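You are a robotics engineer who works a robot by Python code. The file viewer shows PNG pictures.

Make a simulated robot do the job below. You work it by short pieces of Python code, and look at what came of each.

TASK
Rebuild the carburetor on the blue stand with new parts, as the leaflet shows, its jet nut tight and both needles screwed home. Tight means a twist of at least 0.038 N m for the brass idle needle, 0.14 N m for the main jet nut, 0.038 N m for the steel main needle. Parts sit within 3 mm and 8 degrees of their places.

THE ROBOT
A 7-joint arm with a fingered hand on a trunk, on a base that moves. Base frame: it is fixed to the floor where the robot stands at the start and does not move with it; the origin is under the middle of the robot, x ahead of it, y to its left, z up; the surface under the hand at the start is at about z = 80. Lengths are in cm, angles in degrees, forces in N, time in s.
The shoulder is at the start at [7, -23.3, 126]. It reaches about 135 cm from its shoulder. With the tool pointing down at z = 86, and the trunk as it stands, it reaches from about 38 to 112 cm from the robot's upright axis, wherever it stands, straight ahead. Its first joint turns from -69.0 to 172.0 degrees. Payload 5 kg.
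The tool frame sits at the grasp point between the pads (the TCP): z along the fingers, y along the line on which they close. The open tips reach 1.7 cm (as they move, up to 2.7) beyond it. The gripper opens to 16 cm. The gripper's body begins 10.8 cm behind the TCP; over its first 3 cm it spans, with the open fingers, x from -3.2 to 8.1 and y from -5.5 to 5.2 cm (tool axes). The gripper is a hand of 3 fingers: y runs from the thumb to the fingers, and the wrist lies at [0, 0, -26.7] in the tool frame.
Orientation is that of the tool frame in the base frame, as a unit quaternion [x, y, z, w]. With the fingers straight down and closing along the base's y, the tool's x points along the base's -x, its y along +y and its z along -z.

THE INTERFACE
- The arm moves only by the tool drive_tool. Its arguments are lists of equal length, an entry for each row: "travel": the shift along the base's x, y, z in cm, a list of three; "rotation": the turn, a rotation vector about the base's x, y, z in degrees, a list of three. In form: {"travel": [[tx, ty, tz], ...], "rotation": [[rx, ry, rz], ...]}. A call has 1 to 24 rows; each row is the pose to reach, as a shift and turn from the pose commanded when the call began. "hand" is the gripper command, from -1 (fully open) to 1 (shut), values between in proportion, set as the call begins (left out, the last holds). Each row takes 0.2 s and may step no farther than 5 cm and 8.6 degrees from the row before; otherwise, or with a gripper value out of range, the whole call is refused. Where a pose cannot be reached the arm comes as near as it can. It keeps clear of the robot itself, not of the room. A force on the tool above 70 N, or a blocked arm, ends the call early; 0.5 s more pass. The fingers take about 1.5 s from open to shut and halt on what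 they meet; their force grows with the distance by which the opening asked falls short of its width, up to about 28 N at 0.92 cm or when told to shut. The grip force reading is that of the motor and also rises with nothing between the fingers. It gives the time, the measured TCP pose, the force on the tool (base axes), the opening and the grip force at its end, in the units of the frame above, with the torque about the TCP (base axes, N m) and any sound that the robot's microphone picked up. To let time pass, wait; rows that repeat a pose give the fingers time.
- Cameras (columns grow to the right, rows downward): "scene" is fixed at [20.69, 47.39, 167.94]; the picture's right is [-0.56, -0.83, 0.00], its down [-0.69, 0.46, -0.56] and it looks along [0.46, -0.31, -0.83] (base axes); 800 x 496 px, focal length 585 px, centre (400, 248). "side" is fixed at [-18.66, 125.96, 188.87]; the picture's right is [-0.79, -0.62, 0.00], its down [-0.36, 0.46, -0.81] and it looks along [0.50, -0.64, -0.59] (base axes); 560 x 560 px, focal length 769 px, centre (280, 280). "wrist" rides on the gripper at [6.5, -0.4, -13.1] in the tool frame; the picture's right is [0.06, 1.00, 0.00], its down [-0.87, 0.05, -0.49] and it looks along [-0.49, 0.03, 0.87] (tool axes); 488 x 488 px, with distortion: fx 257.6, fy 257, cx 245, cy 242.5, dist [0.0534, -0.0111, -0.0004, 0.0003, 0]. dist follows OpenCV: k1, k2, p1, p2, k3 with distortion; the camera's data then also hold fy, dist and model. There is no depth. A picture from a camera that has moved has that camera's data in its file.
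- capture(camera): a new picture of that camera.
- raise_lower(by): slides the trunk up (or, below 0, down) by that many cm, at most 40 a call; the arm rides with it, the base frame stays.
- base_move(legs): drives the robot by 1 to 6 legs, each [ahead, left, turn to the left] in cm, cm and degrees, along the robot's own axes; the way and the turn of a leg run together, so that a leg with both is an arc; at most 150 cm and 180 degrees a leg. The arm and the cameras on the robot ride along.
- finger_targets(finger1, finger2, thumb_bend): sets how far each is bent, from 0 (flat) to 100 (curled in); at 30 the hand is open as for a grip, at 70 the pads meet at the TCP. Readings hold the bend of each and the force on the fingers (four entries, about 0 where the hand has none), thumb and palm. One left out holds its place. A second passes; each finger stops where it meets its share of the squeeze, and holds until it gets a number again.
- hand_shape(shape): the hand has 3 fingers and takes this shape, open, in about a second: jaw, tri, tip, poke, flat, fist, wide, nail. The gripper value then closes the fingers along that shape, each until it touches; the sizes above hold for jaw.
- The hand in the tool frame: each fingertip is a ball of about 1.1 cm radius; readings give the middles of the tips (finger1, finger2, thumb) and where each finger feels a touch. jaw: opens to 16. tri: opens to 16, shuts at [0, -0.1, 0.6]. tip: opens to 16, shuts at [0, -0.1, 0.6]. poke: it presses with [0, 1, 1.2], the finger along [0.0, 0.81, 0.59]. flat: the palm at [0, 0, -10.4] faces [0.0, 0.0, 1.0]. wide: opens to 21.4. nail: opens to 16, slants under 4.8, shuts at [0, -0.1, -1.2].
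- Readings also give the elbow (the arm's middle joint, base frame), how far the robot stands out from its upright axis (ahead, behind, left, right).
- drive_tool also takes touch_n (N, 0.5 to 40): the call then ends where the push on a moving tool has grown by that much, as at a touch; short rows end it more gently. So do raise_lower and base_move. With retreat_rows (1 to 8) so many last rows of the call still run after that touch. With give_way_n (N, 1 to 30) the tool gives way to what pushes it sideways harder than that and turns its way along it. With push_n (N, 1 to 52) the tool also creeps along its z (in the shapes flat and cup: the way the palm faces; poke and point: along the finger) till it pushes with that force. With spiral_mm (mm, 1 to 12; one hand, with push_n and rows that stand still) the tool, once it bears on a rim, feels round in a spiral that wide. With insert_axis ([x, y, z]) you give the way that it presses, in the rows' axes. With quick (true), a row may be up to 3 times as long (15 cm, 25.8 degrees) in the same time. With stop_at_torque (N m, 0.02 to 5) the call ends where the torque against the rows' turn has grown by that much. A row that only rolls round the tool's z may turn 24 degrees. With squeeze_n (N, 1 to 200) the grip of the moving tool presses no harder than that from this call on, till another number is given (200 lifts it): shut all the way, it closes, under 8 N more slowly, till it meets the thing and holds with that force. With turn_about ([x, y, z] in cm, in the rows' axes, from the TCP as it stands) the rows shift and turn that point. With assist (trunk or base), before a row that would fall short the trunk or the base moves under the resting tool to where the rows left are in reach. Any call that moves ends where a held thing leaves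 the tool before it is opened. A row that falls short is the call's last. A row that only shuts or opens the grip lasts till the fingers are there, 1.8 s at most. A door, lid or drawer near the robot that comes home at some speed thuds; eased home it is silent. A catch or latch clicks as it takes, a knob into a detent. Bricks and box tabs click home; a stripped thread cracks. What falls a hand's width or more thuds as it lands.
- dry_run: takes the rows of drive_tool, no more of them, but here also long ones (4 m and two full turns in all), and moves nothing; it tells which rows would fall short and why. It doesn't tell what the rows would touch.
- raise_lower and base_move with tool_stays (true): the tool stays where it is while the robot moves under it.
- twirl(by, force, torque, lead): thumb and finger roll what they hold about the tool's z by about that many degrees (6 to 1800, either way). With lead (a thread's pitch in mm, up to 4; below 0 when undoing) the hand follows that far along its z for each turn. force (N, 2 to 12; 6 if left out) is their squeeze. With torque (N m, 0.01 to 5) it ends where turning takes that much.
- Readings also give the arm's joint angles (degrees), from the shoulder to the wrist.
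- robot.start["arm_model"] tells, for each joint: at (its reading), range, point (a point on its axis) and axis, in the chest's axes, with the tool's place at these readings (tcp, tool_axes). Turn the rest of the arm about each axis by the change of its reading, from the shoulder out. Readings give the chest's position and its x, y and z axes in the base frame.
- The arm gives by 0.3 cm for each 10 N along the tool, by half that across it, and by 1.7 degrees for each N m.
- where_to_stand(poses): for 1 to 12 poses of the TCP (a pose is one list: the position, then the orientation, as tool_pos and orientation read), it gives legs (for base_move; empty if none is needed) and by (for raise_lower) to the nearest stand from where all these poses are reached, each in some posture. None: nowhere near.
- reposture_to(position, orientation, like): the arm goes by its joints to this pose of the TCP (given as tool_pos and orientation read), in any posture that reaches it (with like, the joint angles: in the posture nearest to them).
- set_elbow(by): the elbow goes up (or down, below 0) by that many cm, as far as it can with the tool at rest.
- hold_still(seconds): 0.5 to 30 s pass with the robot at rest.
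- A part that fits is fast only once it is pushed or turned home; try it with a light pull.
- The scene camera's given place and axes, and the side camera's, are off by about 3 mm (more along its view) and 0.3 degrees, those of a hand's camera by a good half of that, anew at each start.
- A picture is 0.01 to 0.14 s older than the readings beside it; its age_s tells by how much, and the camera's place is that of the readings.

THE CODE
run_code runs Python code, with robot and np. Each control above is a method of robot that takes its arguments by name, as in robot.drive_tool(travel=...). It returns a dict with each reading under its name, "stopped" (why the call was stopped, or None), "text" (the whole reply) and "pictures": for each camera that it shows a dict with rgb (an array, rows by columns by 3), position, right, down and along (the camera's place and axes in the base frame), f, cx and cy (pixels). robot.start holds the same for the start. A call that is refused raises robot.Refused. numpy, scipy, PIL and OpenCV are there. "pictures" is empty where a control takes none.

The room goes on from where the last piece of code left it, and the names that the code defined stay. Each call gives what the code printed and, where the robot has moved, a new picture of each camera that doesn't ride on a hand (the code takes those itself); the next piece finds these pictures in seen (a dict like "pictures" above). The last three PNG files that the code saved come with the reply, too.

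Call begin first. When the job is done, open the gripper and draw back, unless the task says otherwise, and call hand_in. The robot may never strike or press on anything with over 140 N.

Request:
begin()

```text
The code runs in /workdir/runs/start0.
time: 0.0
tool_pos: [68.55, -11.4, 111.41]
orientation: [0.001, 1.0, 0.001, 0.0]
wrist_force: [0.3, 0.3, 1.1]
torque: [-0.04, 0.01, 0.0]
finger_gap: 15.98
gripper_force: 0.0
shape: jaw
bend: [30.0, 30.0, 30.0]
finger forces: [0.0, 0.0, 0.0, 0.1, 0.0, 0.1]
fingertips: [[1.49, 8.99, 0.7], [-1.52, 8.96, 0.66], [0.0, -9.17, 0.45]]
joint angles: [119.7, 32.4, -103.1, 112.2, -83.7, 24.0, 78.3]
elbow: [50.6, -50.21, 149.65]
trunk travel left (down, up): [-65.0, 29.0]
robot x, y, heading: [-0.21, 0.07, -0.0]
stands out: [74.2, 28.0, 28.0, 59.4]
chest position: [0.55, -0.46, 125.91]
chest axes: [[1.0, 0.0, -0.0044], [0.0, 1.0, 0.0033], [0.0044, -0.0033, 1.0]]
at 0 s; pictures: scene, side
```

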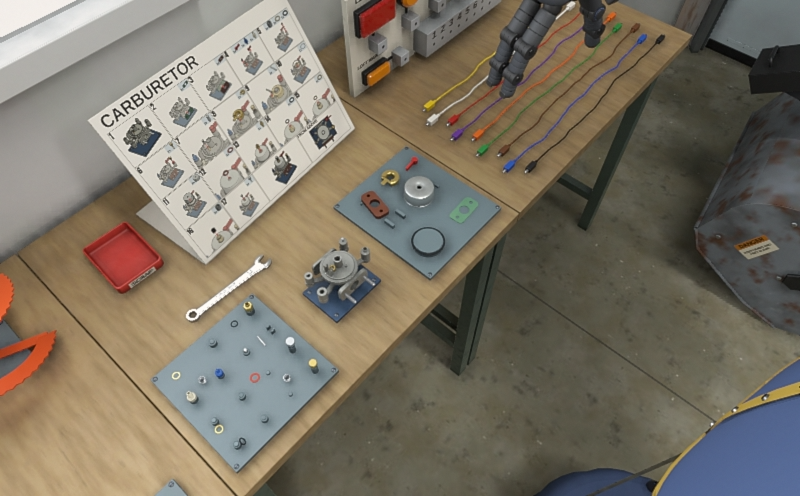

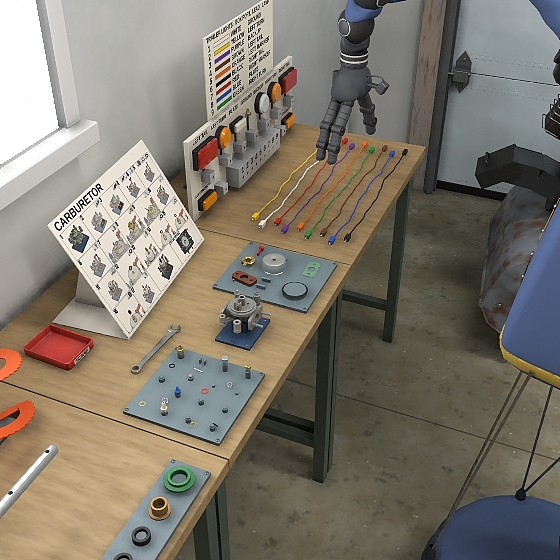

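```python
import time, json
from PIL import Image
import cv2
print({k:v for k,v in robot.start.items() if k not in('pictures','text')})
r=robot.capture(camera='wrist')
p=r['pictures']['wrist']
print({k:v for k,v in p.items() if k!='rgb'})
Image.fromarray(p['rgb']).save('w.png')
s=robot.start['pictures']['scene']
print({k:v for k,v in s.items() if k!='rgb'})
Image.fromarray(s['rgb']).crop((80,0,380,270)).resize((1200,1080),Image.LANCZOS).save('a.png')
Image.fromarray(s['rgb']).crop((140,130,520,480)).resize((1330,1225),Image.LANCZOS).save('b.png')
import os; print(os.getcwd(), os.listdir('.'))
```

```text
{'stopped': None, 'time': 0.0, 'tool_pos': [68.55, -11.4, 111.41], 'orientation': [0.001, 1.0, 0.001, 0.0], 'wrist_force': [0.3, 0.3, 1.1], 'torque': [-0.04, 0.01, 0.0], 'finger_gap': 15.98, 'gripper_force': 0.0, 'shape': 'jaw', 'bend': [30.0, 30.0, 30.0], 'finger forces': [0.0, 0.0, 0.0, 0.1, 0.0, 0.1], 'fingertips': [[1.49, 8.99, 0.7], [-1.52, 8.96, 0.66], [0.0, -9.17, 0.45]], 'joint angles': [119.7, 32.4, -103.1, 112.2, -83.7, 24.0, 78.3], 'elbow': [50.6, -50.21, 149.65], 'trunk travel left (down, up)': [-65.0, 29.0], 'robot x, y, heading': [-0.21, 0.07, -0.0], 'stands out': [74.2, 28.0, 28.0, 59.4], 'chest position': [0.55, -0.46, 125.91], 'chest axes': [[1.0, 0.0, -0.0044], [0.0, 1.0, 0.0033], [0.0044, -0.0033, 1.0]], 'arm_model': {'at': [119.68, 32.38, -103.08, 112.22, -83.73, 24.0, 78.31], 'range': [[-66.0, 170.0], [-23.0, 147.0], [-147.0, 147.0], [2.0, 144.0], [-84.0, 84.0], [-115.0, 115.0], [-172.0, 172.0]], 'point': [[6.44, -14.11, 0.13], [6.44, -22.9, 0.16], [18.77, -31.9, 7.29], [49.67, -49.8, 24.16], [63.47, -9.61, 21.35], [67.3, -10.43, 12.77], [67.34, -10.47, 7.27]], 'axis': [[0.0, -1.0, 0.0033], [0.499, -0.0029, -0.8666], [0.7319, -0.5341, 0.4232], [-0.381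, 0.1941, 0.9039], [0.8912, -0.1832, 0.415], [0.2031, 0.9791, -0.0039], [0.008, -0.0056, -1.0]], 'slides': [False, False, False, False, False, False, False], 'tcp': [67.51, -10.58, -13.9], 'tool_axes': [[-1.0, 0.0004, -0.008], [0.0005, 1.0, -0.0056], [0.008, -0.0056, -1.0]]}}
{'position': array([ 61.9 , -11.71, 124.24]), 'right': array([-6.34e-02,  9.98e-01, -3.00e-04]), 'down': array([0.8696, 0.0554, 0.4907]), 'along': array([ 0.4897,  0.0308, -0.8713]), 'f': 257.6, 'cx': 245.0, 'cy': 242.5, 'fy': 257.0, 'dist': array([ 0.0534, -0.0111, -0.0004,  0.0003,  0.    ]), 'model': 'radial', 'age_s': 0.045}
{'position': array([ 20.69,  47.39, 167.94]), 'right': array([-0.5584, -0.8296,  0.    ]), 'down': array([-0.6877,  0.4629, -0.5593]), 'along': array([ 0.464 , -0.3123, -0.829 ]), 'f': 584.8, 'cx': 400.0, 'cy': 248.0, 'age_s': 0.091}
/workdir/runs/start0 ['now.json', '.link', '.new', 'a.png', '.mark', 'w.png', '.shown', 'printed.txt', 'pics', 'b.png']
at 0 s; pictures: w.png, a.png, b.png
```

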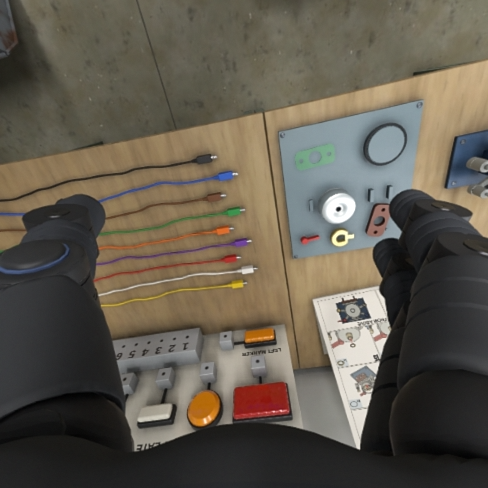

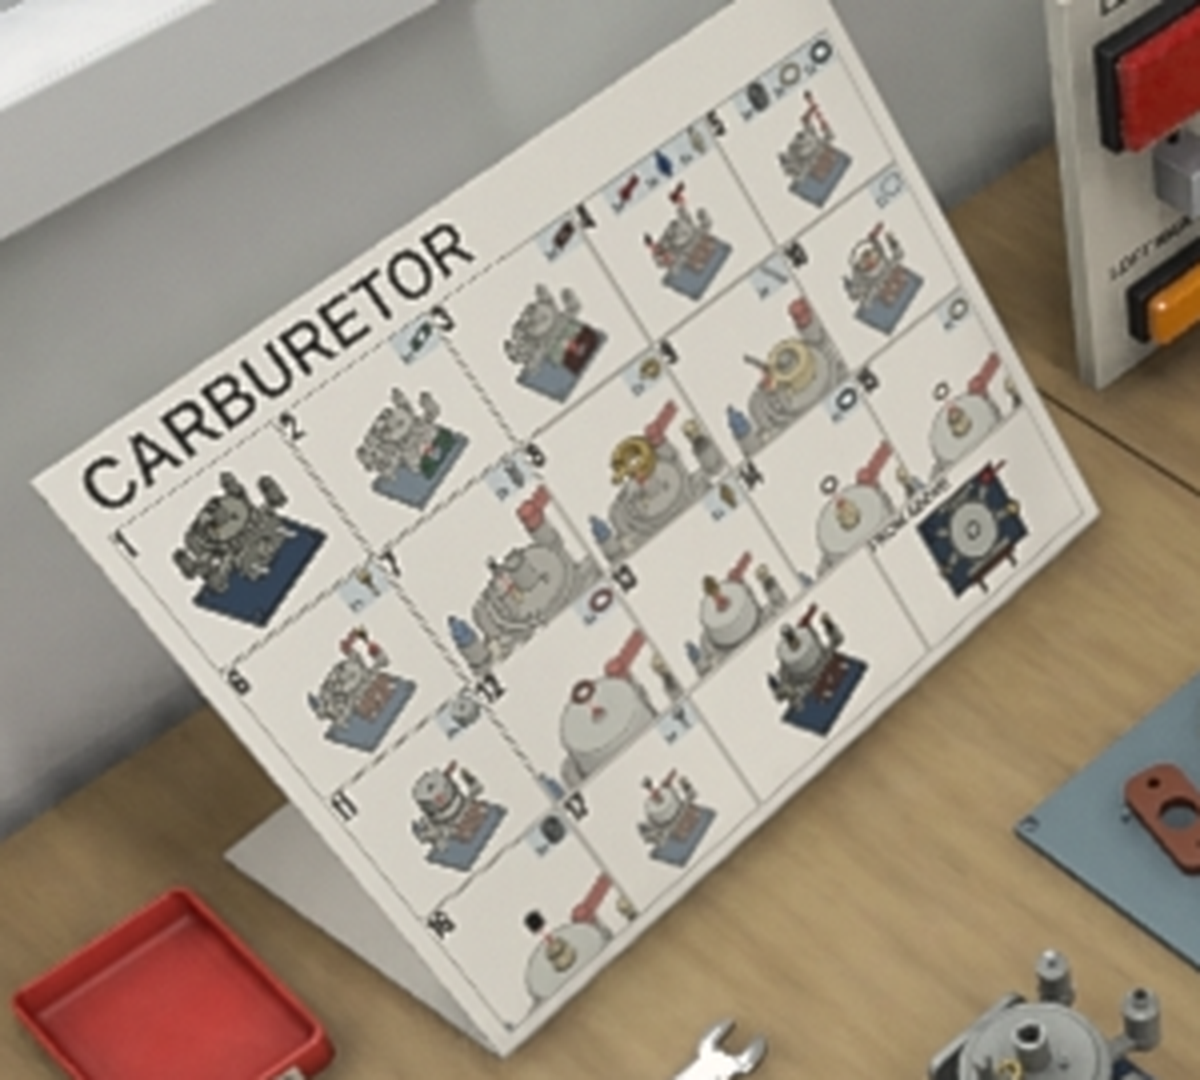

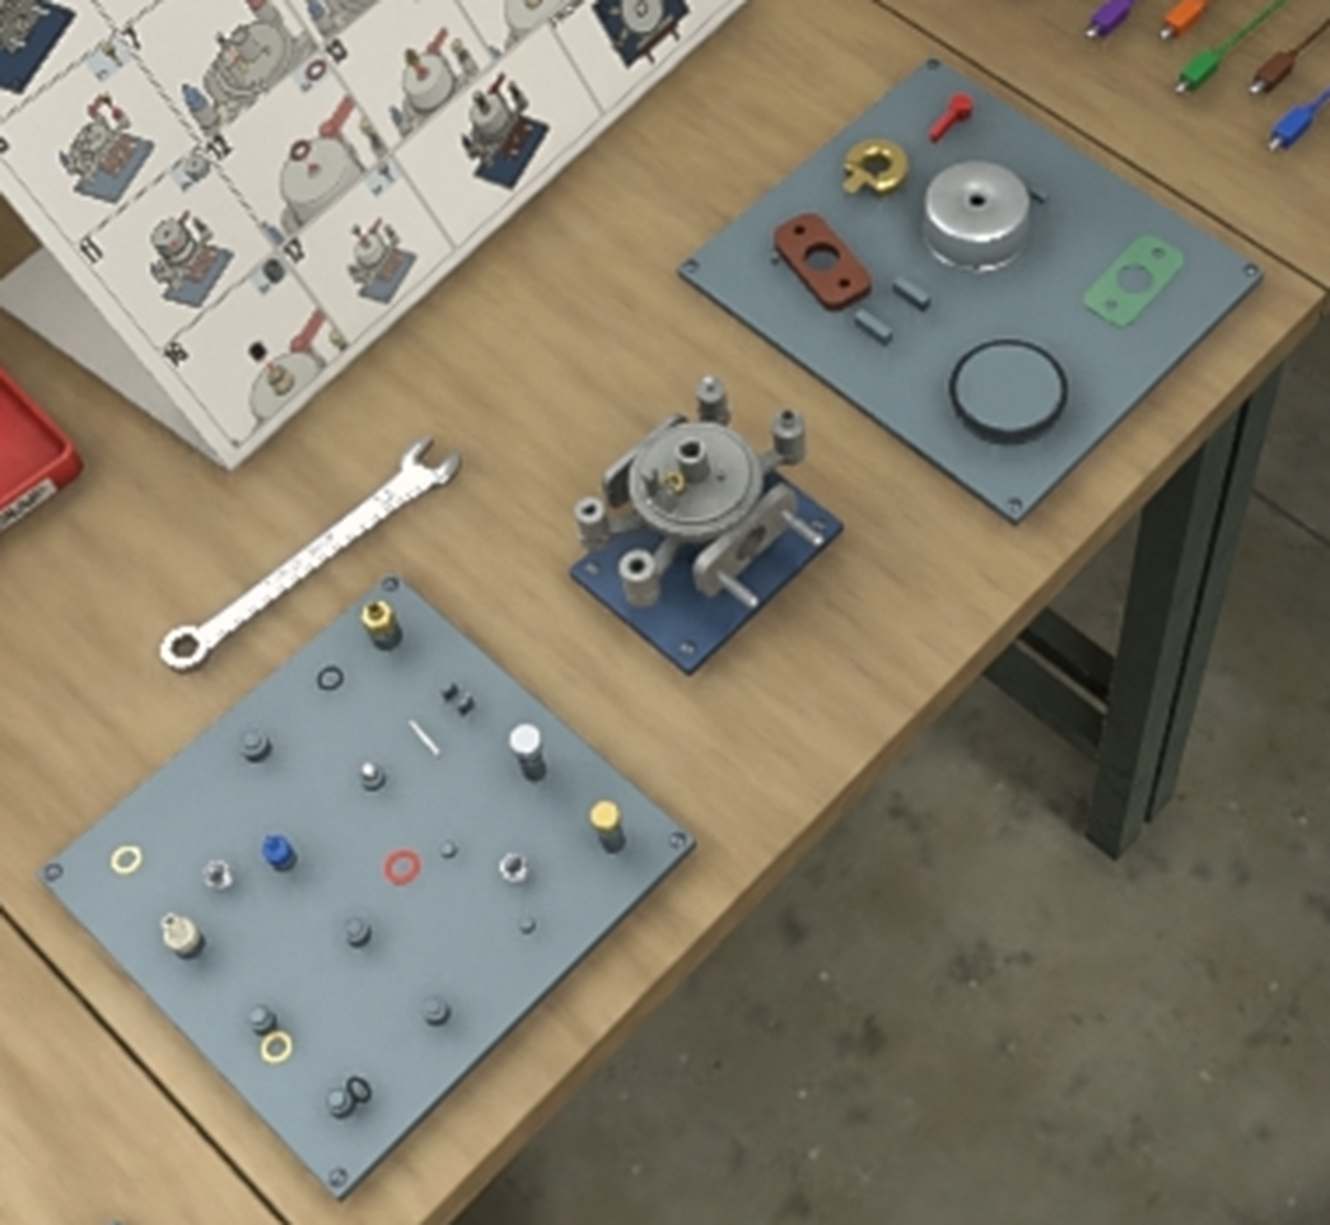

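```python
lib = r'''
import numpy as np, cv2, time, json, pickle
from PIL import Image, ImageDraw
from scipy.spatial.transform import Rotation as Rot
np.set_printoptions(precision=3, suppress=True, linewidth=160)
def A(*a): return np.array(a,float) if len(a)>1 else np.array(a[0],float)
def unit(v): v=A(v); return v/np.linalg.norm(v)
def Kd(p):
    K=np.array([[p['f'],0,p['cx']],[0,p.get('fy',p['f']),p['cy']],[0,0,1.]])
    return K, np.array(p.get('dist',np.zeros(5)),float)
def camR(p): return np.array([p['right'],p['down'],p['along']]).T
def ray(p,uv):
    K,d=Kd(p); n=cv2.undistortPoints(np.array(uv,float).reshape(-1,1,2),K,d).reshape(-1,2)
    v=np.c_[n,np.ones(len(n))]@camR(p).T
    v/=np.linalg.norm(v,axis=1)[:,None]
    return v if np.ndim(uv)>1 else v[0]
def proj(p,X):
    X=np.array(X,float); c=(X.reshape(-1,3)-p['position'])@camR(p)
    K,d=Kd(p); x=c[:,0]/c[:,2]; y=c[:,1]/c[:,2]; r2=x*x+y*y
    k=1+d[0]*r2+d[1]*r2*r2+d[4]*r2**3
    xd=x*k+2*d[2]*x*y+d[3]*(r2+2*x*x); yd=y*k+d[2]*(r2+2*y*y)+2*d[3]*x*y
    uv=np.c_[K[0,0]*xd+K[0,2],K[1,1]*yd+K[1,2]]
    return uv if X.ndim>1 else uv[0]
def onz(p,uv,z):
    v=ray(p,uv); o=p['position']
    if v.ndim==1: return o+v*(z-o[2])/v[2]
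    return o+v*((z-o[2])/v[:,2])[:,None]
def tri(obs):
    M=np.zeros((3,3)); b=np.zeros(3)
    for p,uv in obs:
        v=ray(p,uv); Q=np.eye(3)-np.outer(v,v); M+=Q; b+=Q@p['position']
    X=np.linalg.solve(M,b)
    return X,[np.round(proj(p,X)-A(uv),2).tolist() for p,uv in obs]
'''
open('lib.py','w').write(lib); exec(lib)
sc=robot.start['pictures']['scene']; sd=robot.start['pictures']['side']
for n,a,b in [('tray1 near corner',(237,471),(219,444)),('tray2 near',(430,278),(307,314)),('leaf BL',(206,263),(129,337)),('leaf BR',(355,128),(204,238)),('leaf TL',(89,121),(43,221)),('stand',(336,321),(247,348))]:
    print(n,tri([(sc,a),(sd,b)]))
for n,uv in [('t1',(153,379)),('t1',(252,294)),('t1',(339,370)),('t2',(334,207)),('t2',(406,146)),('t2',(501,208)),('wrench ring',(192,315)),('wrench open',(265,261)),('redtray',(122,258))]:
    print(n,onz(sc,uv,80.3))
print(onz(sc,(338,265),86))
```

```text
tray1 near corner (array([50.956, 55.482, 79.896]), [[-0.42, -0.34], [0.41, 0.19]])
tray2 near (array([62.082, 13.029, 78.997]), [[0.42, 0.32], [-0.35, -0.14]])
leaf BL (array([86.654, 44.812, 80.193]), [[-0.81, -0.85], [0.77, 0.6]])
leaf BR (array([100.94 ,   5.083,  79.989]), [[-1.05, -1.27], [1.03, 0.85]])
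leaf TL (array([101.767,  49.996, 105.968]), [[-3.59, -4.9], [2.55, 3.33]])
stand (array([64.029, 31.465, 79.987]), [[-1.58, -1.3], [1.45, 0.72]])
t1 [70.815 60.412 80.3  ]
t1 [76.028 40.771 80.3  ]
t1 [55.793 35.417 80.3  ]
t2 [84.522 19.523 80.3  ]
t2 [89.971 -0.723 80.3  ]
t2 [66.641 -6.612 80.3  ]
wrench ring [77.982 50.904 80.3  ]
wrench open [80.852 35.881 80.3  ]
redtray [95.697 56.795 80.3  ]
[69.472 26.946 86.   ]
at 0 s; pictures: none, as the robot has not moved
```

```python
lib2 = r'''
S={}
PICS=[]
def upd(r):
    if 'tool_pos' in r:
        S['r']=r; S['p']=A(r['tool_pos']); S['R']=Rot.from_quat(r['orientation']).as_matrix()
    return r
def brief(r=None):
    r=r or S['r']
    print('t',r.get('time'),'pos',r['tool_pos'],'q',r['orientation'],'F',r['wrist_force'],'T',r['torque'],'gap',r['finger_gap'],'gf',r['gripper_force'],'ff',r.get('finger forces'),'stop',r['stopped'])
def Rz(a): return Rot.from_euler('z',a,degrees=True).as_matrix()
def Rv(v): return Rot.from_rotvec(A(v),degrees=True).as_matrix()
R0=np.diag([-1.,1,-1])
def Rdown(yaw,pitch=0,roll=0):
    # yaw 0: camera on the robot's side, closing along y. pitch>0: fingers lean away from the camera side
    return Rz(yaw)@Rv([0,-pitch,0])@Rv([roll,0,0])@R0
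def rv(R): return Rot.from_matrix(R).as_rotvec(degrees=True)
def rows(dp,dr,step=4.5,rstep=8,n=None):
    dp=A(dp); dr=A(dr)
    n=n or int(max(1,np.ceil(np.linalg.norm(dp)/step),np.ceil(np.linalg.norm(dr)/rstep)))
    return [(dp*(i+1)/n).tolist() for i in range(n)],[(dr*(i+1)/n).tolist() for i in range(n)]
def drive(dp=(0,0,0),dr=(0,0,0),step=4.5,rstep=8,n=None,hold=0,**kw):
    T,Q=rows(dp,dr,step,rstep,n)
    T+= [T[-1]]*hold; Q+=[Q[-1]]*hold
    return upd(robot.drive_tool(travel=T,rotation=Q,**kw))
def goto(p=None,R=None,step=4.0,rstep=7,fix=0,**kw):
    p=S['p'].copy() if p is None else A(p); R=S['R'].copy() if R is None else R
    while True:
        dp=p-S['p']; dr=rv(R@S['R'].T)
        n=int(max(1,np.ceil(np.linalg.norm(dp)/step),np.ceil(np.linalg.norm(dr)/rstep)))
        if n<=22:
            r=drive(dp,dr,n=n,**kw); break
        r=drive(dp*22/n,dr*22/n,n=22,**kw)
        if r['stopped']: break
    if r['stopped']: print('STOPPED',r['stopped']); return r
    for i in range(fix):
        dp=p-S['p']; dr=rv(R@S['R'].T)
        if np.linalg.norm(dp)<0.015 and np.linalg.norm(dr)<0.15: break
        r=drive(dp,dr,hold=1)
    e=np.linalg.norm(p-S['p']); er=np.linalg.norm(rv(R@S['R'].T))
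    if e>0.3 or er>1.5: print('SHORT by',p-S['p'],rv(R@S['R'].T),r['text'][:300])
    return r
def snap(cam='wrist',tag=''):
    r=upd(robot.capture(camera=cam)); p=dict(r['pictures'][cam]); p['tp']=S['p'].copy(); p['tR']=S['R'].copy(); p['tag']=tag; p['cam']=cam
    p['tips']=S['r'].get('fingertips'); p['id']=len(PICS); PICS.append(p); return p
def crop(p,c,half,scale,rot=False,interp=cv2.INTER_CUBIC):
    hx,hy=(half,half) if np.isscalar(half) else half
    M=np.array([[1/scale,0,c[0]-hx],[0,1/scale,c[1]-hy]])
    im=cv2.warpAffine(p['rgb'] if isinstance(p,dict) else p,M,(int(2*hx*scale),int(2*hy*scale)),flags=interp|cv2.WARP_INVERSE_MAP)
    return im[::-1,::-1].copy() if rot else im
def save(im,name='a.png'):
    if isinstance(im,dict): im=im['rgb']
    Image.fromarray(np.clip(im,0,255).astype(np.uint8)).save(name)
def tile(ims,nc):
    h=max(i.shape[0] for i in ims); w=max(i.shape[1] for i in ims); nr=(len(ims)+nc-1)//nc
    o=np.full((nr*(h+4),nc*(w+4),3),255,np.uint8)
    for k,i in enumerate(ims): o[k//nc*(h+4):k//nc*(h+4)+i.shape[0],k%nc*(w+4):k%nc*(w+4)+i.shape[1]]=np.clip(i,0,255)
    return o
def rectify(p,O,U,V,w,h,s):
    gu,gv=np.meshgrid(np.arange(int(w*s))/s,np.arange(int(h*s))/s)
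    X=A(O)+gu[...,None]*A(U)+gv[...,None]*A(V)
    uv=proj(p,X.reshape(-1,3)).reshape(gu.shape+(2,)).astype(np.float32)
    return cv2.remap(p['rgb'],uv[...,0],uv[...,1],cv2.INTER_CUBIC)
AM=robot.start['arm_model']
def fk(q,cp=None,cR=None,all=False):
    R=np.eye(3); t=np.zeros(3); pts=[]; axs=[]
    for i in range(7):
        a=unit(AM['axis'][i]); pt=A(AM['point'][i])
        pts.append(R@pt+t); axs.append(R@a)
        Ri=Rv(a*(q[i]-AM['at'][i])); t=R@(pt-Ri@pt)+t; R=R@Ri
    p=R@A(AM['tcp'])+t; Rt=R@np.array(AM['tool_axes']).T
    if cp is None: cp=A(S['r']['chest position']); cR=np.array(S['r']['chest axes']).T
    if all: return cR@p+cp,cR@Rt,np.array(pts)@cR.T+cp,np.array(axs)@cR.T
    return cR@p+cp,cR@Rt
LO=np.array(AM['range'])[:,0]; HI=np.array(AM['range'])[:,1]
def ik(p,R,q0,cp=None,cR=None,it=60):
    q=A(q0).copy(); mid=(LO+HI)/2; hw=(HI-LO)/2
    for k in range(it):
        pp,RR,pts,axs=fk(q,cp,cR,True)
        e=np.r_[(p-pp)/30,np.radians(rv(R@RR.T))]
        J=np.r_[np.cross(axs,pp-pts).T/30,axs.T]
        Ji=J.T@np.linalg.inv(J@J.T+1e-3*np.eye(6))
        g=-((q-mid)/hw)**5*0.2*(k<it-10)
        dq=np.degrees(Ji@e+(np.eye(7)-Ji@J)@g); dq*=min(1,20/max(1e-9,abs(dq).max()))
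        q=np.clip(q+dq,LO,HI)
    pp,RR=fk(q,cp,cR)
    return q,np.linalg.norm(p-pp)+np.linalg.norm(rv(R@RR.T))*0.3,min((q-LO).min(),(HI-q).min())
'''
open('lib2.py','w').write(lib2); exec(lib2)
upd(robot.start)
print(fk(robot.start['joint angles']))
q0=robot.start['joint angles']
for cp,h in [((0,0,126),0),((0,25,126),0),((0,40,126),0),((5,20,126),14),((0,25,136),0),((0,25,116),0)]:
    print('stand',cp,h)
    for P in [(69.5,27,90),(60,55,82),(80,3,82)]:
        out=[]
        for yaw in range(-150,181,30):
            q,e,m=ik(A(P),Rdown(yaw+14),q0,A(cp),Rz(h),40)
            out.append('%4d'%m if e<0.3 else '   x')
        print(P,''.join(out))
```

```text
(array([ 68.025, -11.006, 111.693]), array([[-1.   ,  0.001,  0.004],
       [ 0.001,  1.   , -0.002],
       [-0.004, -0.002, -1.   ]]))
stand (0, 0, 126) 0
(69.5, 27, 90)    x   x   6  13  16  16  15  15  15  15  15   x
(60, 55, 82)    x   x   x   x   x   x   x   x   x   x   x   x
(80, 3, 82)    x   x  11  14  15  16  16  16  16  16  17   x
stand (0, 25, 126) 0
(69.5, 27, 90)    x   x  10  15  16  17  17  17  17  17  17   x
(60, 55, 82)    x   x   x  13  13  13  13  12  12  12  12   x
(80, 3, 82)    x   9  11  13  13  13  13  13  14  14  14   x
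stand (0, 40, 126) 0
(69.5, 27, 90)    x   x  12  13  14  14  14  14  14  14  14   x
(60, 55, 82)    x   x   x  15  17  18  18  18  18  18  19   x
(80, 3, 82)    x   9  10  11  11  11  11  12  12  12  13   x
stand (5, 20, 126) 14
(69.5, 27, 90)    x   x   x  13  14  15  15  15  15  15  15   x
(60, 55, 82)    x   x   x  12  16  17  18  18  18  18  18   x
(80, 3, 82)    x   x   9  10  11  11  11  11  11  11  11   x
stand (0, 25, 136) 0
(69.5, 27, 90)    x   x  12  15  16  17  17  17  17  17  17   x
(60, 55, 82)    x   x   2  11  13  12  12  12  12  12  12   x
(80, 3, 82)    x  10  13  14  15  15  15  15  15  16  17   x
stand (0, 25, 116) 0
(69.5, 27, 90)    x   x   9  15  16  16  17  17  17  17  17   x
(60, 55, 82)    x   x   x  14  14  13  13  13  13  13  13   x
(80, 3, 82)    x   7  10  11  12  12  12  12  12  12  13   x
at 0 s; pictures: none, as the robot has not moved
```

```python
r=upd(robot.base_move(legs=[[0,28,0]])); print(r['text'])
p=snap(); save(crop(p,(244,244),244,2,rot=True),'w.png')
```

```text
time: 2.6
tool_pos: [68.42, 16.63, 111.34]
orientation: [0.002, 1.0, 0.001, -0.001]
wrist_force: [0.0, 0.5, 1.0]
torque: [0.04, -0.03, 0.03]
finger_gap: 15.99
gripper_force: 0.0
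shape: jaw
bend: [30.0, 30.0, 30.0]
finger forces: [0.0, 0.1, 0.0, 0.0, 0.0, 0.0]
fingertips: [[1.57, 8.98, 0.59], [-1.48, 9.03, 0.62], [0.0, -9.17, 0.45]]
joint angles: [119.7, 32.5, -103.1, 112.2, -83.7, 24.0, 78.3]
elbow: [50.11, -22.31, 149.8]
trunk travel left (down, up): [-65.0, 29.0]
robot x, y, heading: [0.13, 27.92, -0.1]
stands out: [74.2, 28.0, 28.0, 59.4]
chest position: [0.48, 27.62, 125.91]
chest axes: [[1.0, -0.0022, -0.0044], [0.0022, 1.0, 0.0035], [0.0044, -0.0035, 1.0]]
at 3 s; pictures: scene, side, w.png
```

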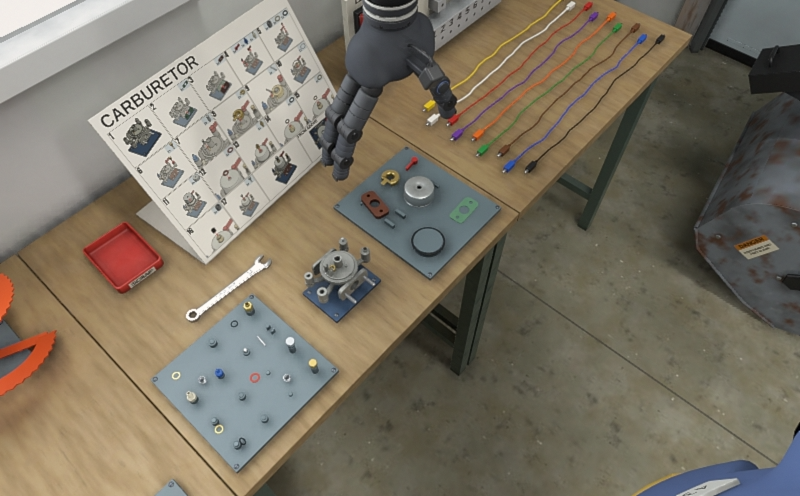

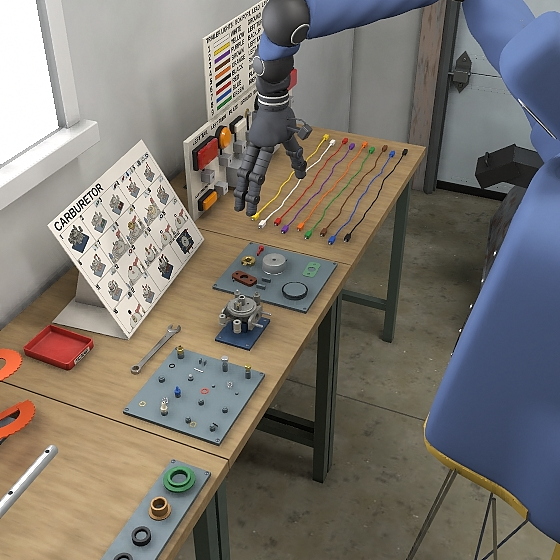

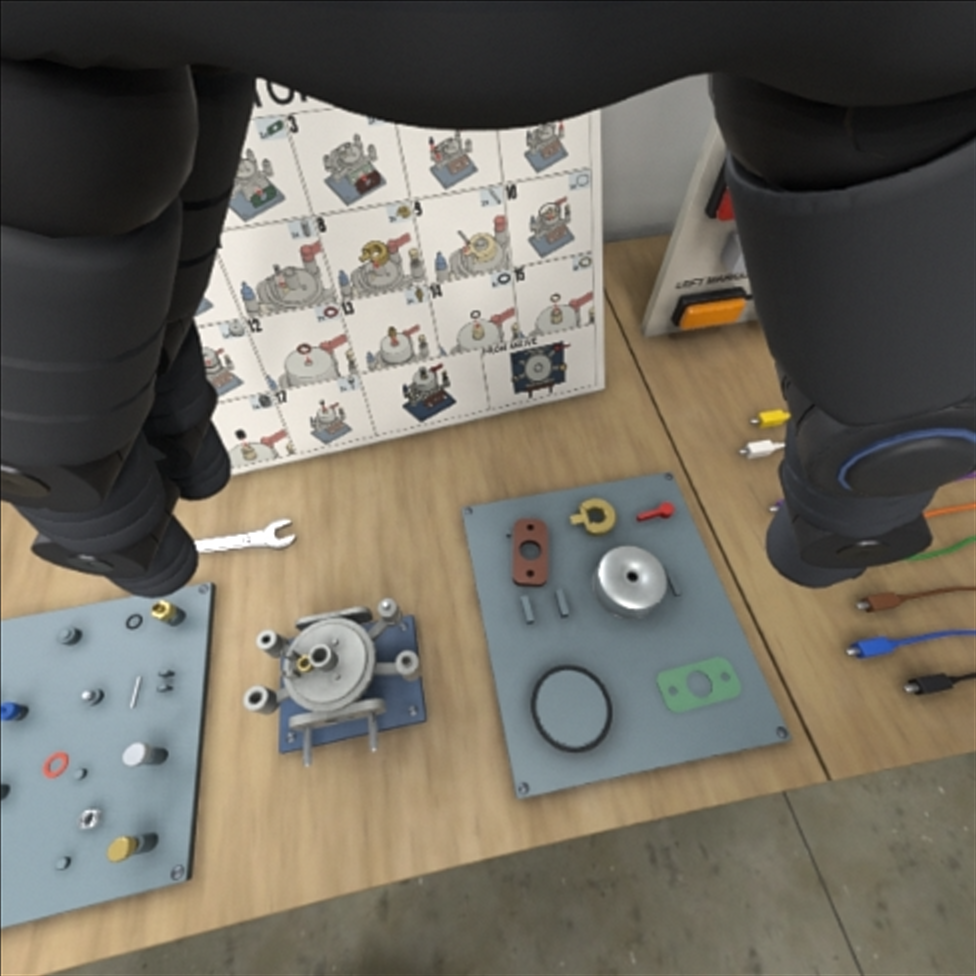

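```python
goto((87,22.5,102),Rdown(20,30)); brief()
p=snap(tag='leaf0'); save(crop(p,(244,244),244,2.5,rot=True),'w.png')
print(S['r']['joint angles'])
```

```text
t 5.0 pos [87.03, 22.65, 101.91] q [-0.167, 0.951, 0.043, 0.256] F [0.2, -0.1, -1.2] T [-0.03, -0.02, 0.03] gap 15.99 gf 0.0 ff [0.0, 0.1, 0.0, 0.1, 0.0, 0.0] stop None
[113.6, 30.5, -113.3, 107.4, -57.1, -9.2, 56.1]
at 5 s; pictures: scene, side, w.png
```

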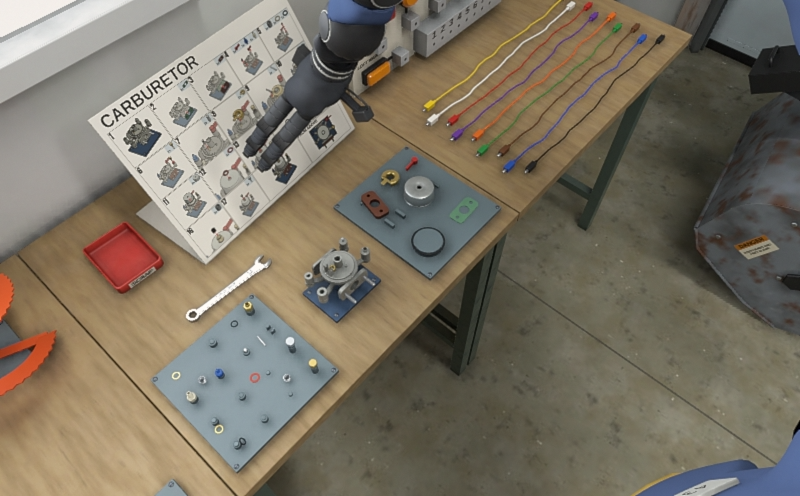

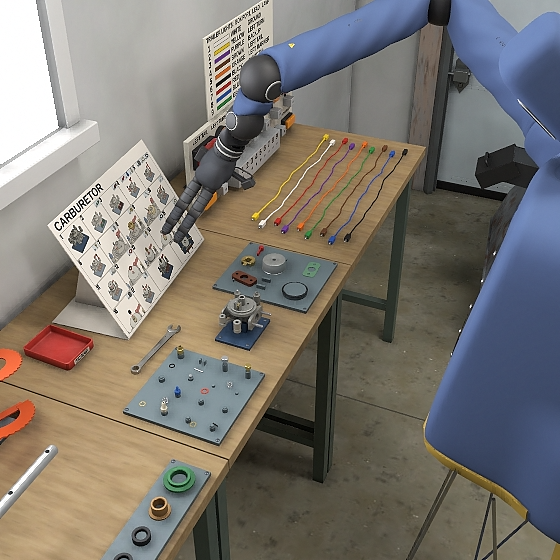

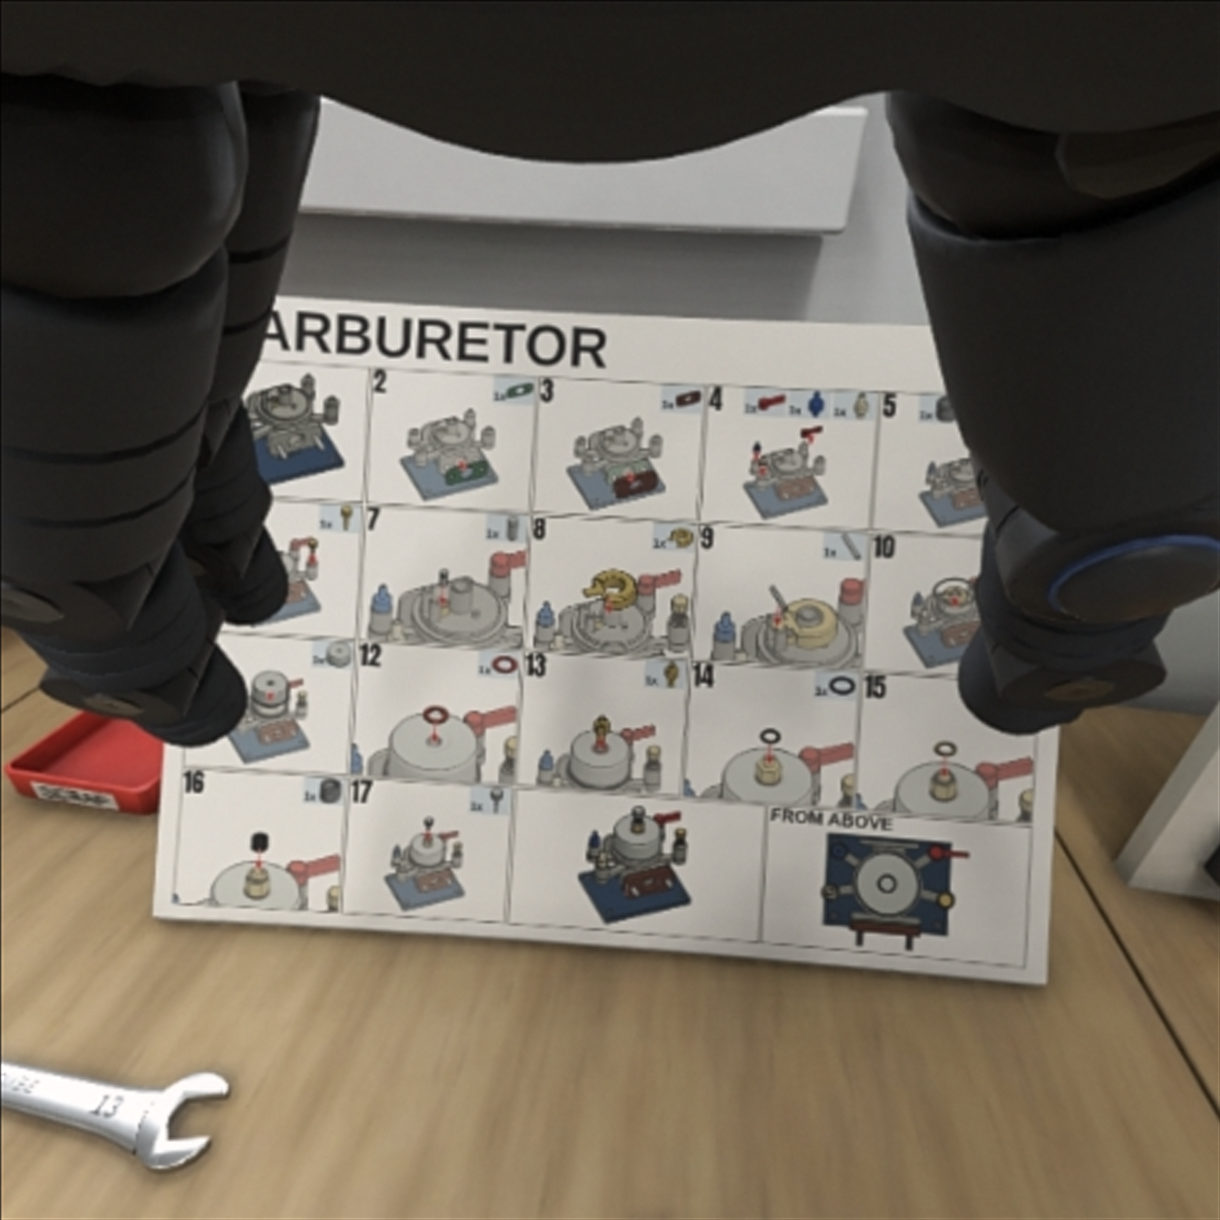

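```python
p=PICS[-1]; p0=PICS[0]
def un(xy,c=(244,244),half=244,s=2.5,rot=True):
    W=int(2*half*s)
    x,y=xy
    if rot: x=W-1-x; y=W-1-y
    return np.array([c[0]-half+x/s,c[1]-half+y/s])
BL=tri([(p,un((153,917))),(sc,(206,263)),(sd,(129,337))]); BR=tri([(p,un((1046,984))),(sc,(355,128)),(p0,un((605,388),s=2))])
print(BL,BR)
# grid crossings
g=tri([(p,un((371,369))),(sc,(80+275/4,422/4))]); print(g)
g2=tri([(p,un((540,377))),(sc,(80+432/4,314/4)),(p0,un((286,115),s=2))]); print(g2)
U=unit(BR[0]-BL[0]); N=unit(np.cross(U,g2[0]-BL[0])); V=np.cross(U,N)
print(U,N,V)
LO_=BL[0]-V*29.7
save(rectify(p,LO_,U,V,42,29.7,28),'a.png')
```

```text
(array([86.107, 44.972, 80.625]), [[-1.79, 2.55], [-1.08, 0.42], [1.73, 0.45]]) (array([99.894,  5.466, 80.584]), [[-1.04, 0.19], [-0.19, 0.34], [0.15, -0.06]])
(array([101.448,  41.038, 103.713]), [[-0.16, 0.2], [0.01, 0.21]])
(array([103.996,  33.381, 103.845]), [[0.09, 0.54], [-0.21, -0.33], [-0.33, -0.99]])
[ 0.329 -0.944 -0.001] [-0.823 -0.288  0.49 ] [-0.463 -0.161 -0.872]
at 5 s; pictures: a.png
```

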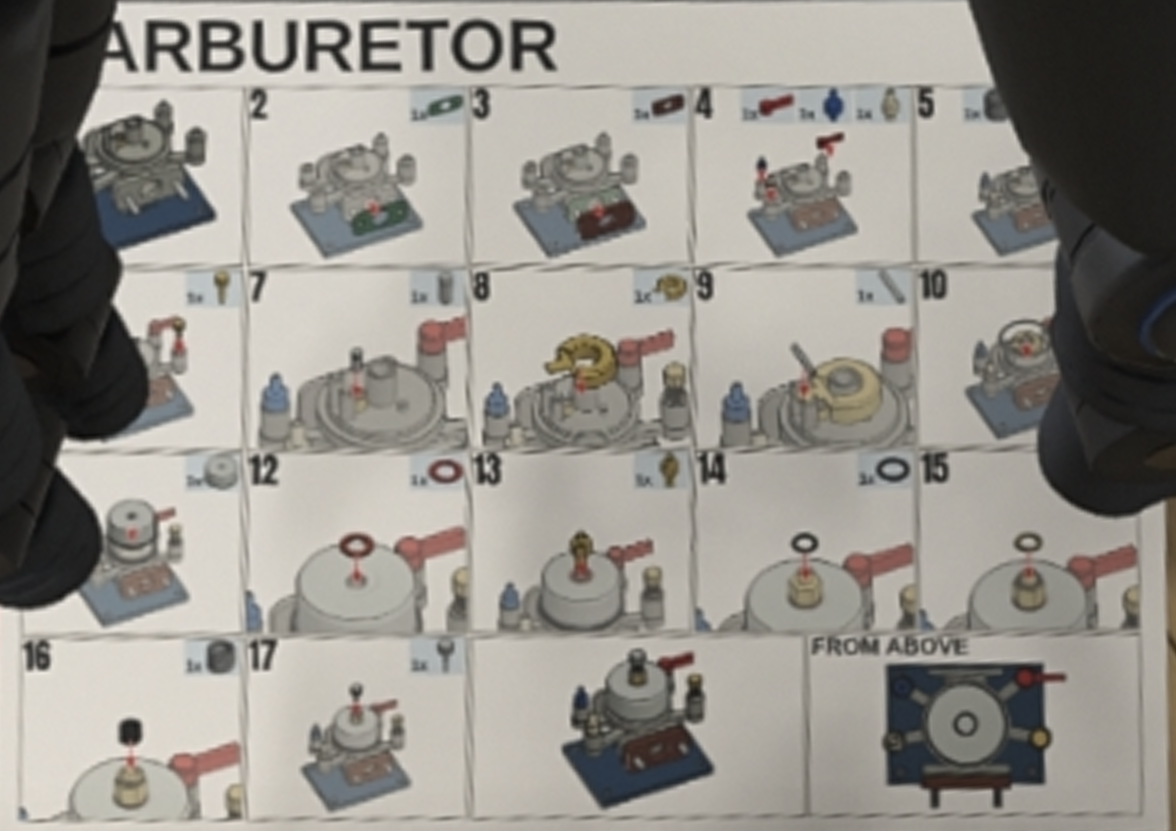

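```python
upd(robot.hand_shape(shape='wide')); print(S['r']['fingertips'])
LP=[]
for j,v in enumerate([6.3,12.8,19.0,23.5]):
    cols=[5,13,21,29,37] if j%2==0 else [37,29,21,13,5]
    for u in cols:
        P=LO_+U*u+V*v+N*3.0
        goto(P,Rdown(19.3,35 if j<3 else 30),hold=1)
        LP.append(snap(tag=('leaf',u,v)))
brief()
goto((87,22.5,102),Rdown(20,30))
ims=[rectify(p,LO_+U*(p['tag'][1]-4.5)+V*(min(p['tag'][2],25.8) -3.6),U,V,9,7.2,55) for p in LP[:5]]
save(tile(ims,3),'a.png')
```

```text
[[1.56, 11.69, -1.13], [-1.48, 11.66, -1.17], [0.02, -11.77, -1.48]]
SHORT by [ 0.065 -0.02  -0.314] [-0.1   -0.427 -0.074] time: 7.8
tool_pos: [96.06, 43.17, 102.8]
orientation: [-0.16, 0.941, 0.052, 0.293]
wrist_force: [0.3, 0.2, 0.1]
torque: [0.0, 0.01, 0.02]
finger_gap: 21.29
gripper_force: 0.1
shape: wide
bend: [7.0, 7.0, 0.0]
finger forces: [0.1, 0.1, 0.0, 0.1, 0.0, 0.0]
fingertips: [[1.52, 11.97, -1.15], [-1.49, 1
SHORT by [ 0.039 -0.293  0.094] [-0.115 -0.097  0.193] time: 13.0
tool_pos: [106.63, 13.23, 102.36]
orientation: [-0.158, 0.941, 0.051, 0.296]
wrist_force: [-1.0, 6.5, 0.0]
torque: [-0.12, -0.01, 0.04]
finger_gap: 21.23
gripper_force: 0.1
shape: wide
bend: [7.0, 7.0, 0.0]
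finger forces: [0.1, 0.0, 0.0, 0.1, 6.0, 0.1]
fingertips: [[1.52, 11.97, -1.15], [
SHORT by [-0.092  0.412 -0.061] [ 0.462  0.147 -0.222] time: 14.1
tool_pos: [103.75, 11.48, 96.85]
orientation: [-0.163, 0.94, 0.047, 0.297]
wrist_force: [-0.2, 1.0, 0.0]
torque: [-0.11, -0.03, 0.05]
finger_gap: 21.27
gripper_force: 0.0
shape: wide
bend: [7.0, 7.0, 0.0]
finger forces: [0.0, 0.1, 0.1, 0.0, 1.7, 0.1]
fingertips: [[1.52, 11.97, -1.15], [-1
t 29.5 pos [88.3, 40.31, 87.52] q [-0.162, 0.952, 0.043, 0.254] F [-0.2, 1.0, 0.6] T [0.04, -0.01, -0.01] gap 21.4 gf 0.1 ff [0.0, 0.0, 0.0, 0.0, 0.0, 0.1] stop None
at 32 s; pictures: scene, side, a.png
```

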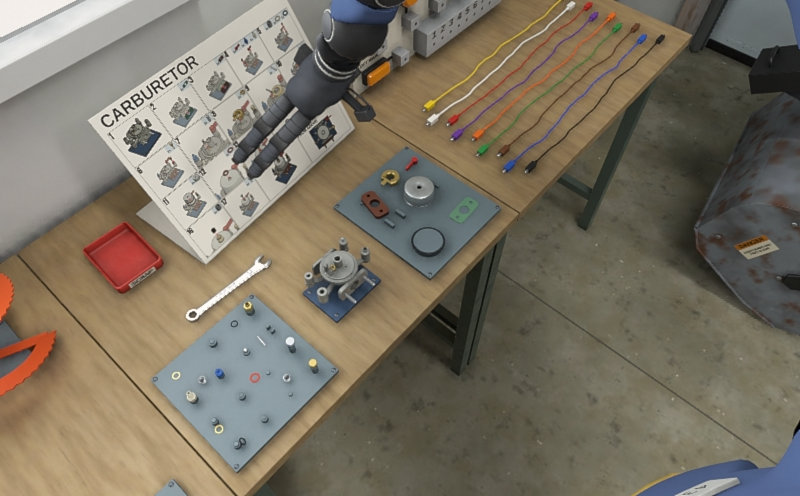

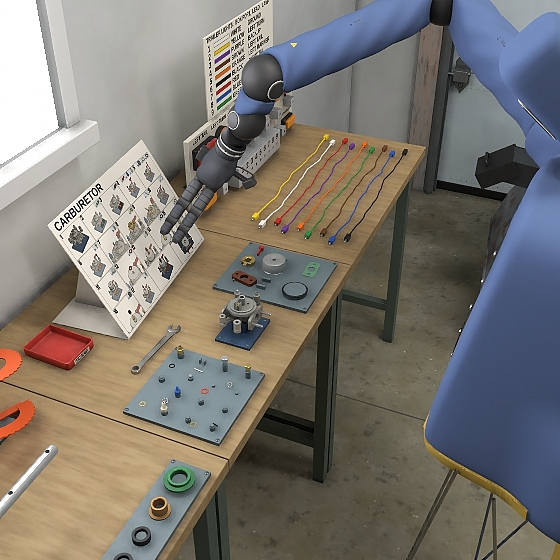

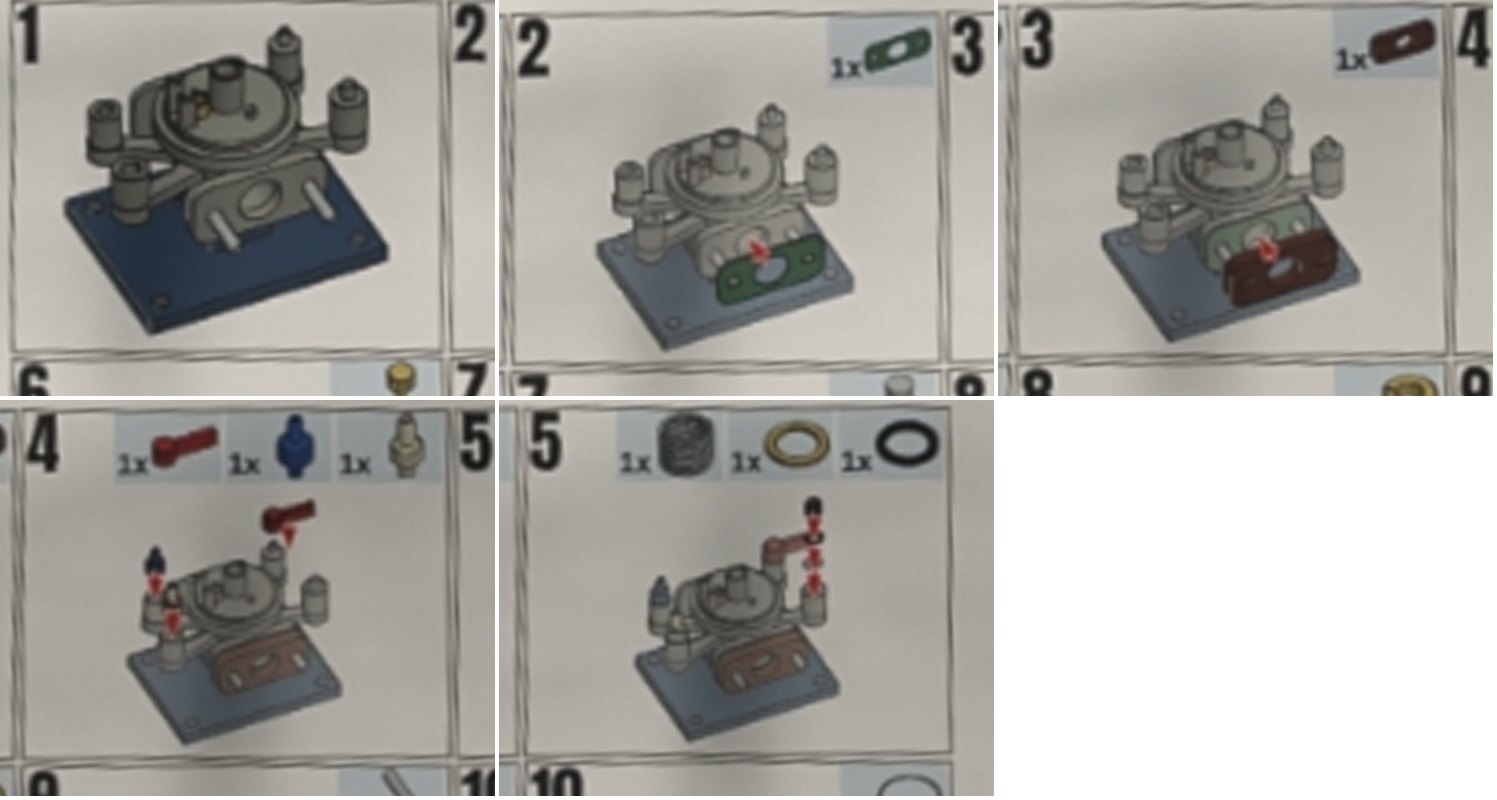

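```python
a=robot.start['pictures']['scene']['rgb']; b=seen['scene']['rgb']
save(tile([crop(a,(400,55),(70,55),5),crop(b,(400,55),(70,55),5)],2),'c.png')
def panel(u0,v0,w=8,h=6.5,s=80,k=6):
    O=LO_+U*u0+V*v0; C=O+U*w/2+V*h/2
    c=[]
    for p in LP:
        uv=proj(p,np.array([O,O+U*w,O+V*h,O+U*w+V*h]))
        if uv[:,0].min()>75 and uv[:,0].max()<410 and uv[:,1].min()>5 and uv[:,1].max()<415:
            c.append((np.linalg.norm(proj(p,C)-A(245,240)),p))
    c.sort(key=lambda t:t[0]); ims=[rectify(p,O,U,V,w,h,s).astype(np.float32) for _,p in c[:k]]
    def G(i):
        g=cv2.cvtColor(i,cv2.COLOR_RGB2GRAY); return g/cv2.GaussianBlur(g,(0,0),60)
    ref=G(ims[0]); acc=[ims[0]/np.median(ims[0].reshape(-1,3),0)*215]
    for im in ims[1:]:
        g=G(im); (dx,dy),_=cv2.phaseCorrelate(ref,g)
        H=np.array([[1,0,dx],[0,1,dy],[0,0,1]],np.float32)
        try:
            cc,H=cv2.findTransformECC(ref,g,H,cv2.MOTION_HOMOGRAPHY,(3,60,1e-5),None,5)
            if cc>0.9: acc.append(cv2.warpPerspective(im,H,ref.shape[::-1],flags=cv2.INTER_CUBIC|cv2.WARP_INVERSE_MAP,borderMode=cv2.BORDER_REPLICATE)/np.median(im.reshape(-1,3),0)*215)
        except Exception as e: pass
    m=np.mean(acc,0).astype(np.float32); e=m.copy(); sg=s/15*0.65
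    for i in range(15): e*=cv2.GaussianBlur(m/np.maximum(1,cv2.GaussianBlur(e,(0,0),sg)),(0,0),sg)
    return 255*(np.clip(e,0,255)/255)**0.8
PN={}
for j in range(4):
    for i in range(5):
        PN[j*5+i+1]=panel(0.8+8*i,3.0+6.55*j,s=90)
save(tile([PN[4],PN[5],PN[6],PN[7]],2),'a.png')
save(tile([PN[8],PN[9],PN[10],PN[11]],2),'b.png')
```

```text
at 32 s; pictures: c.png, a.png, b.png
```

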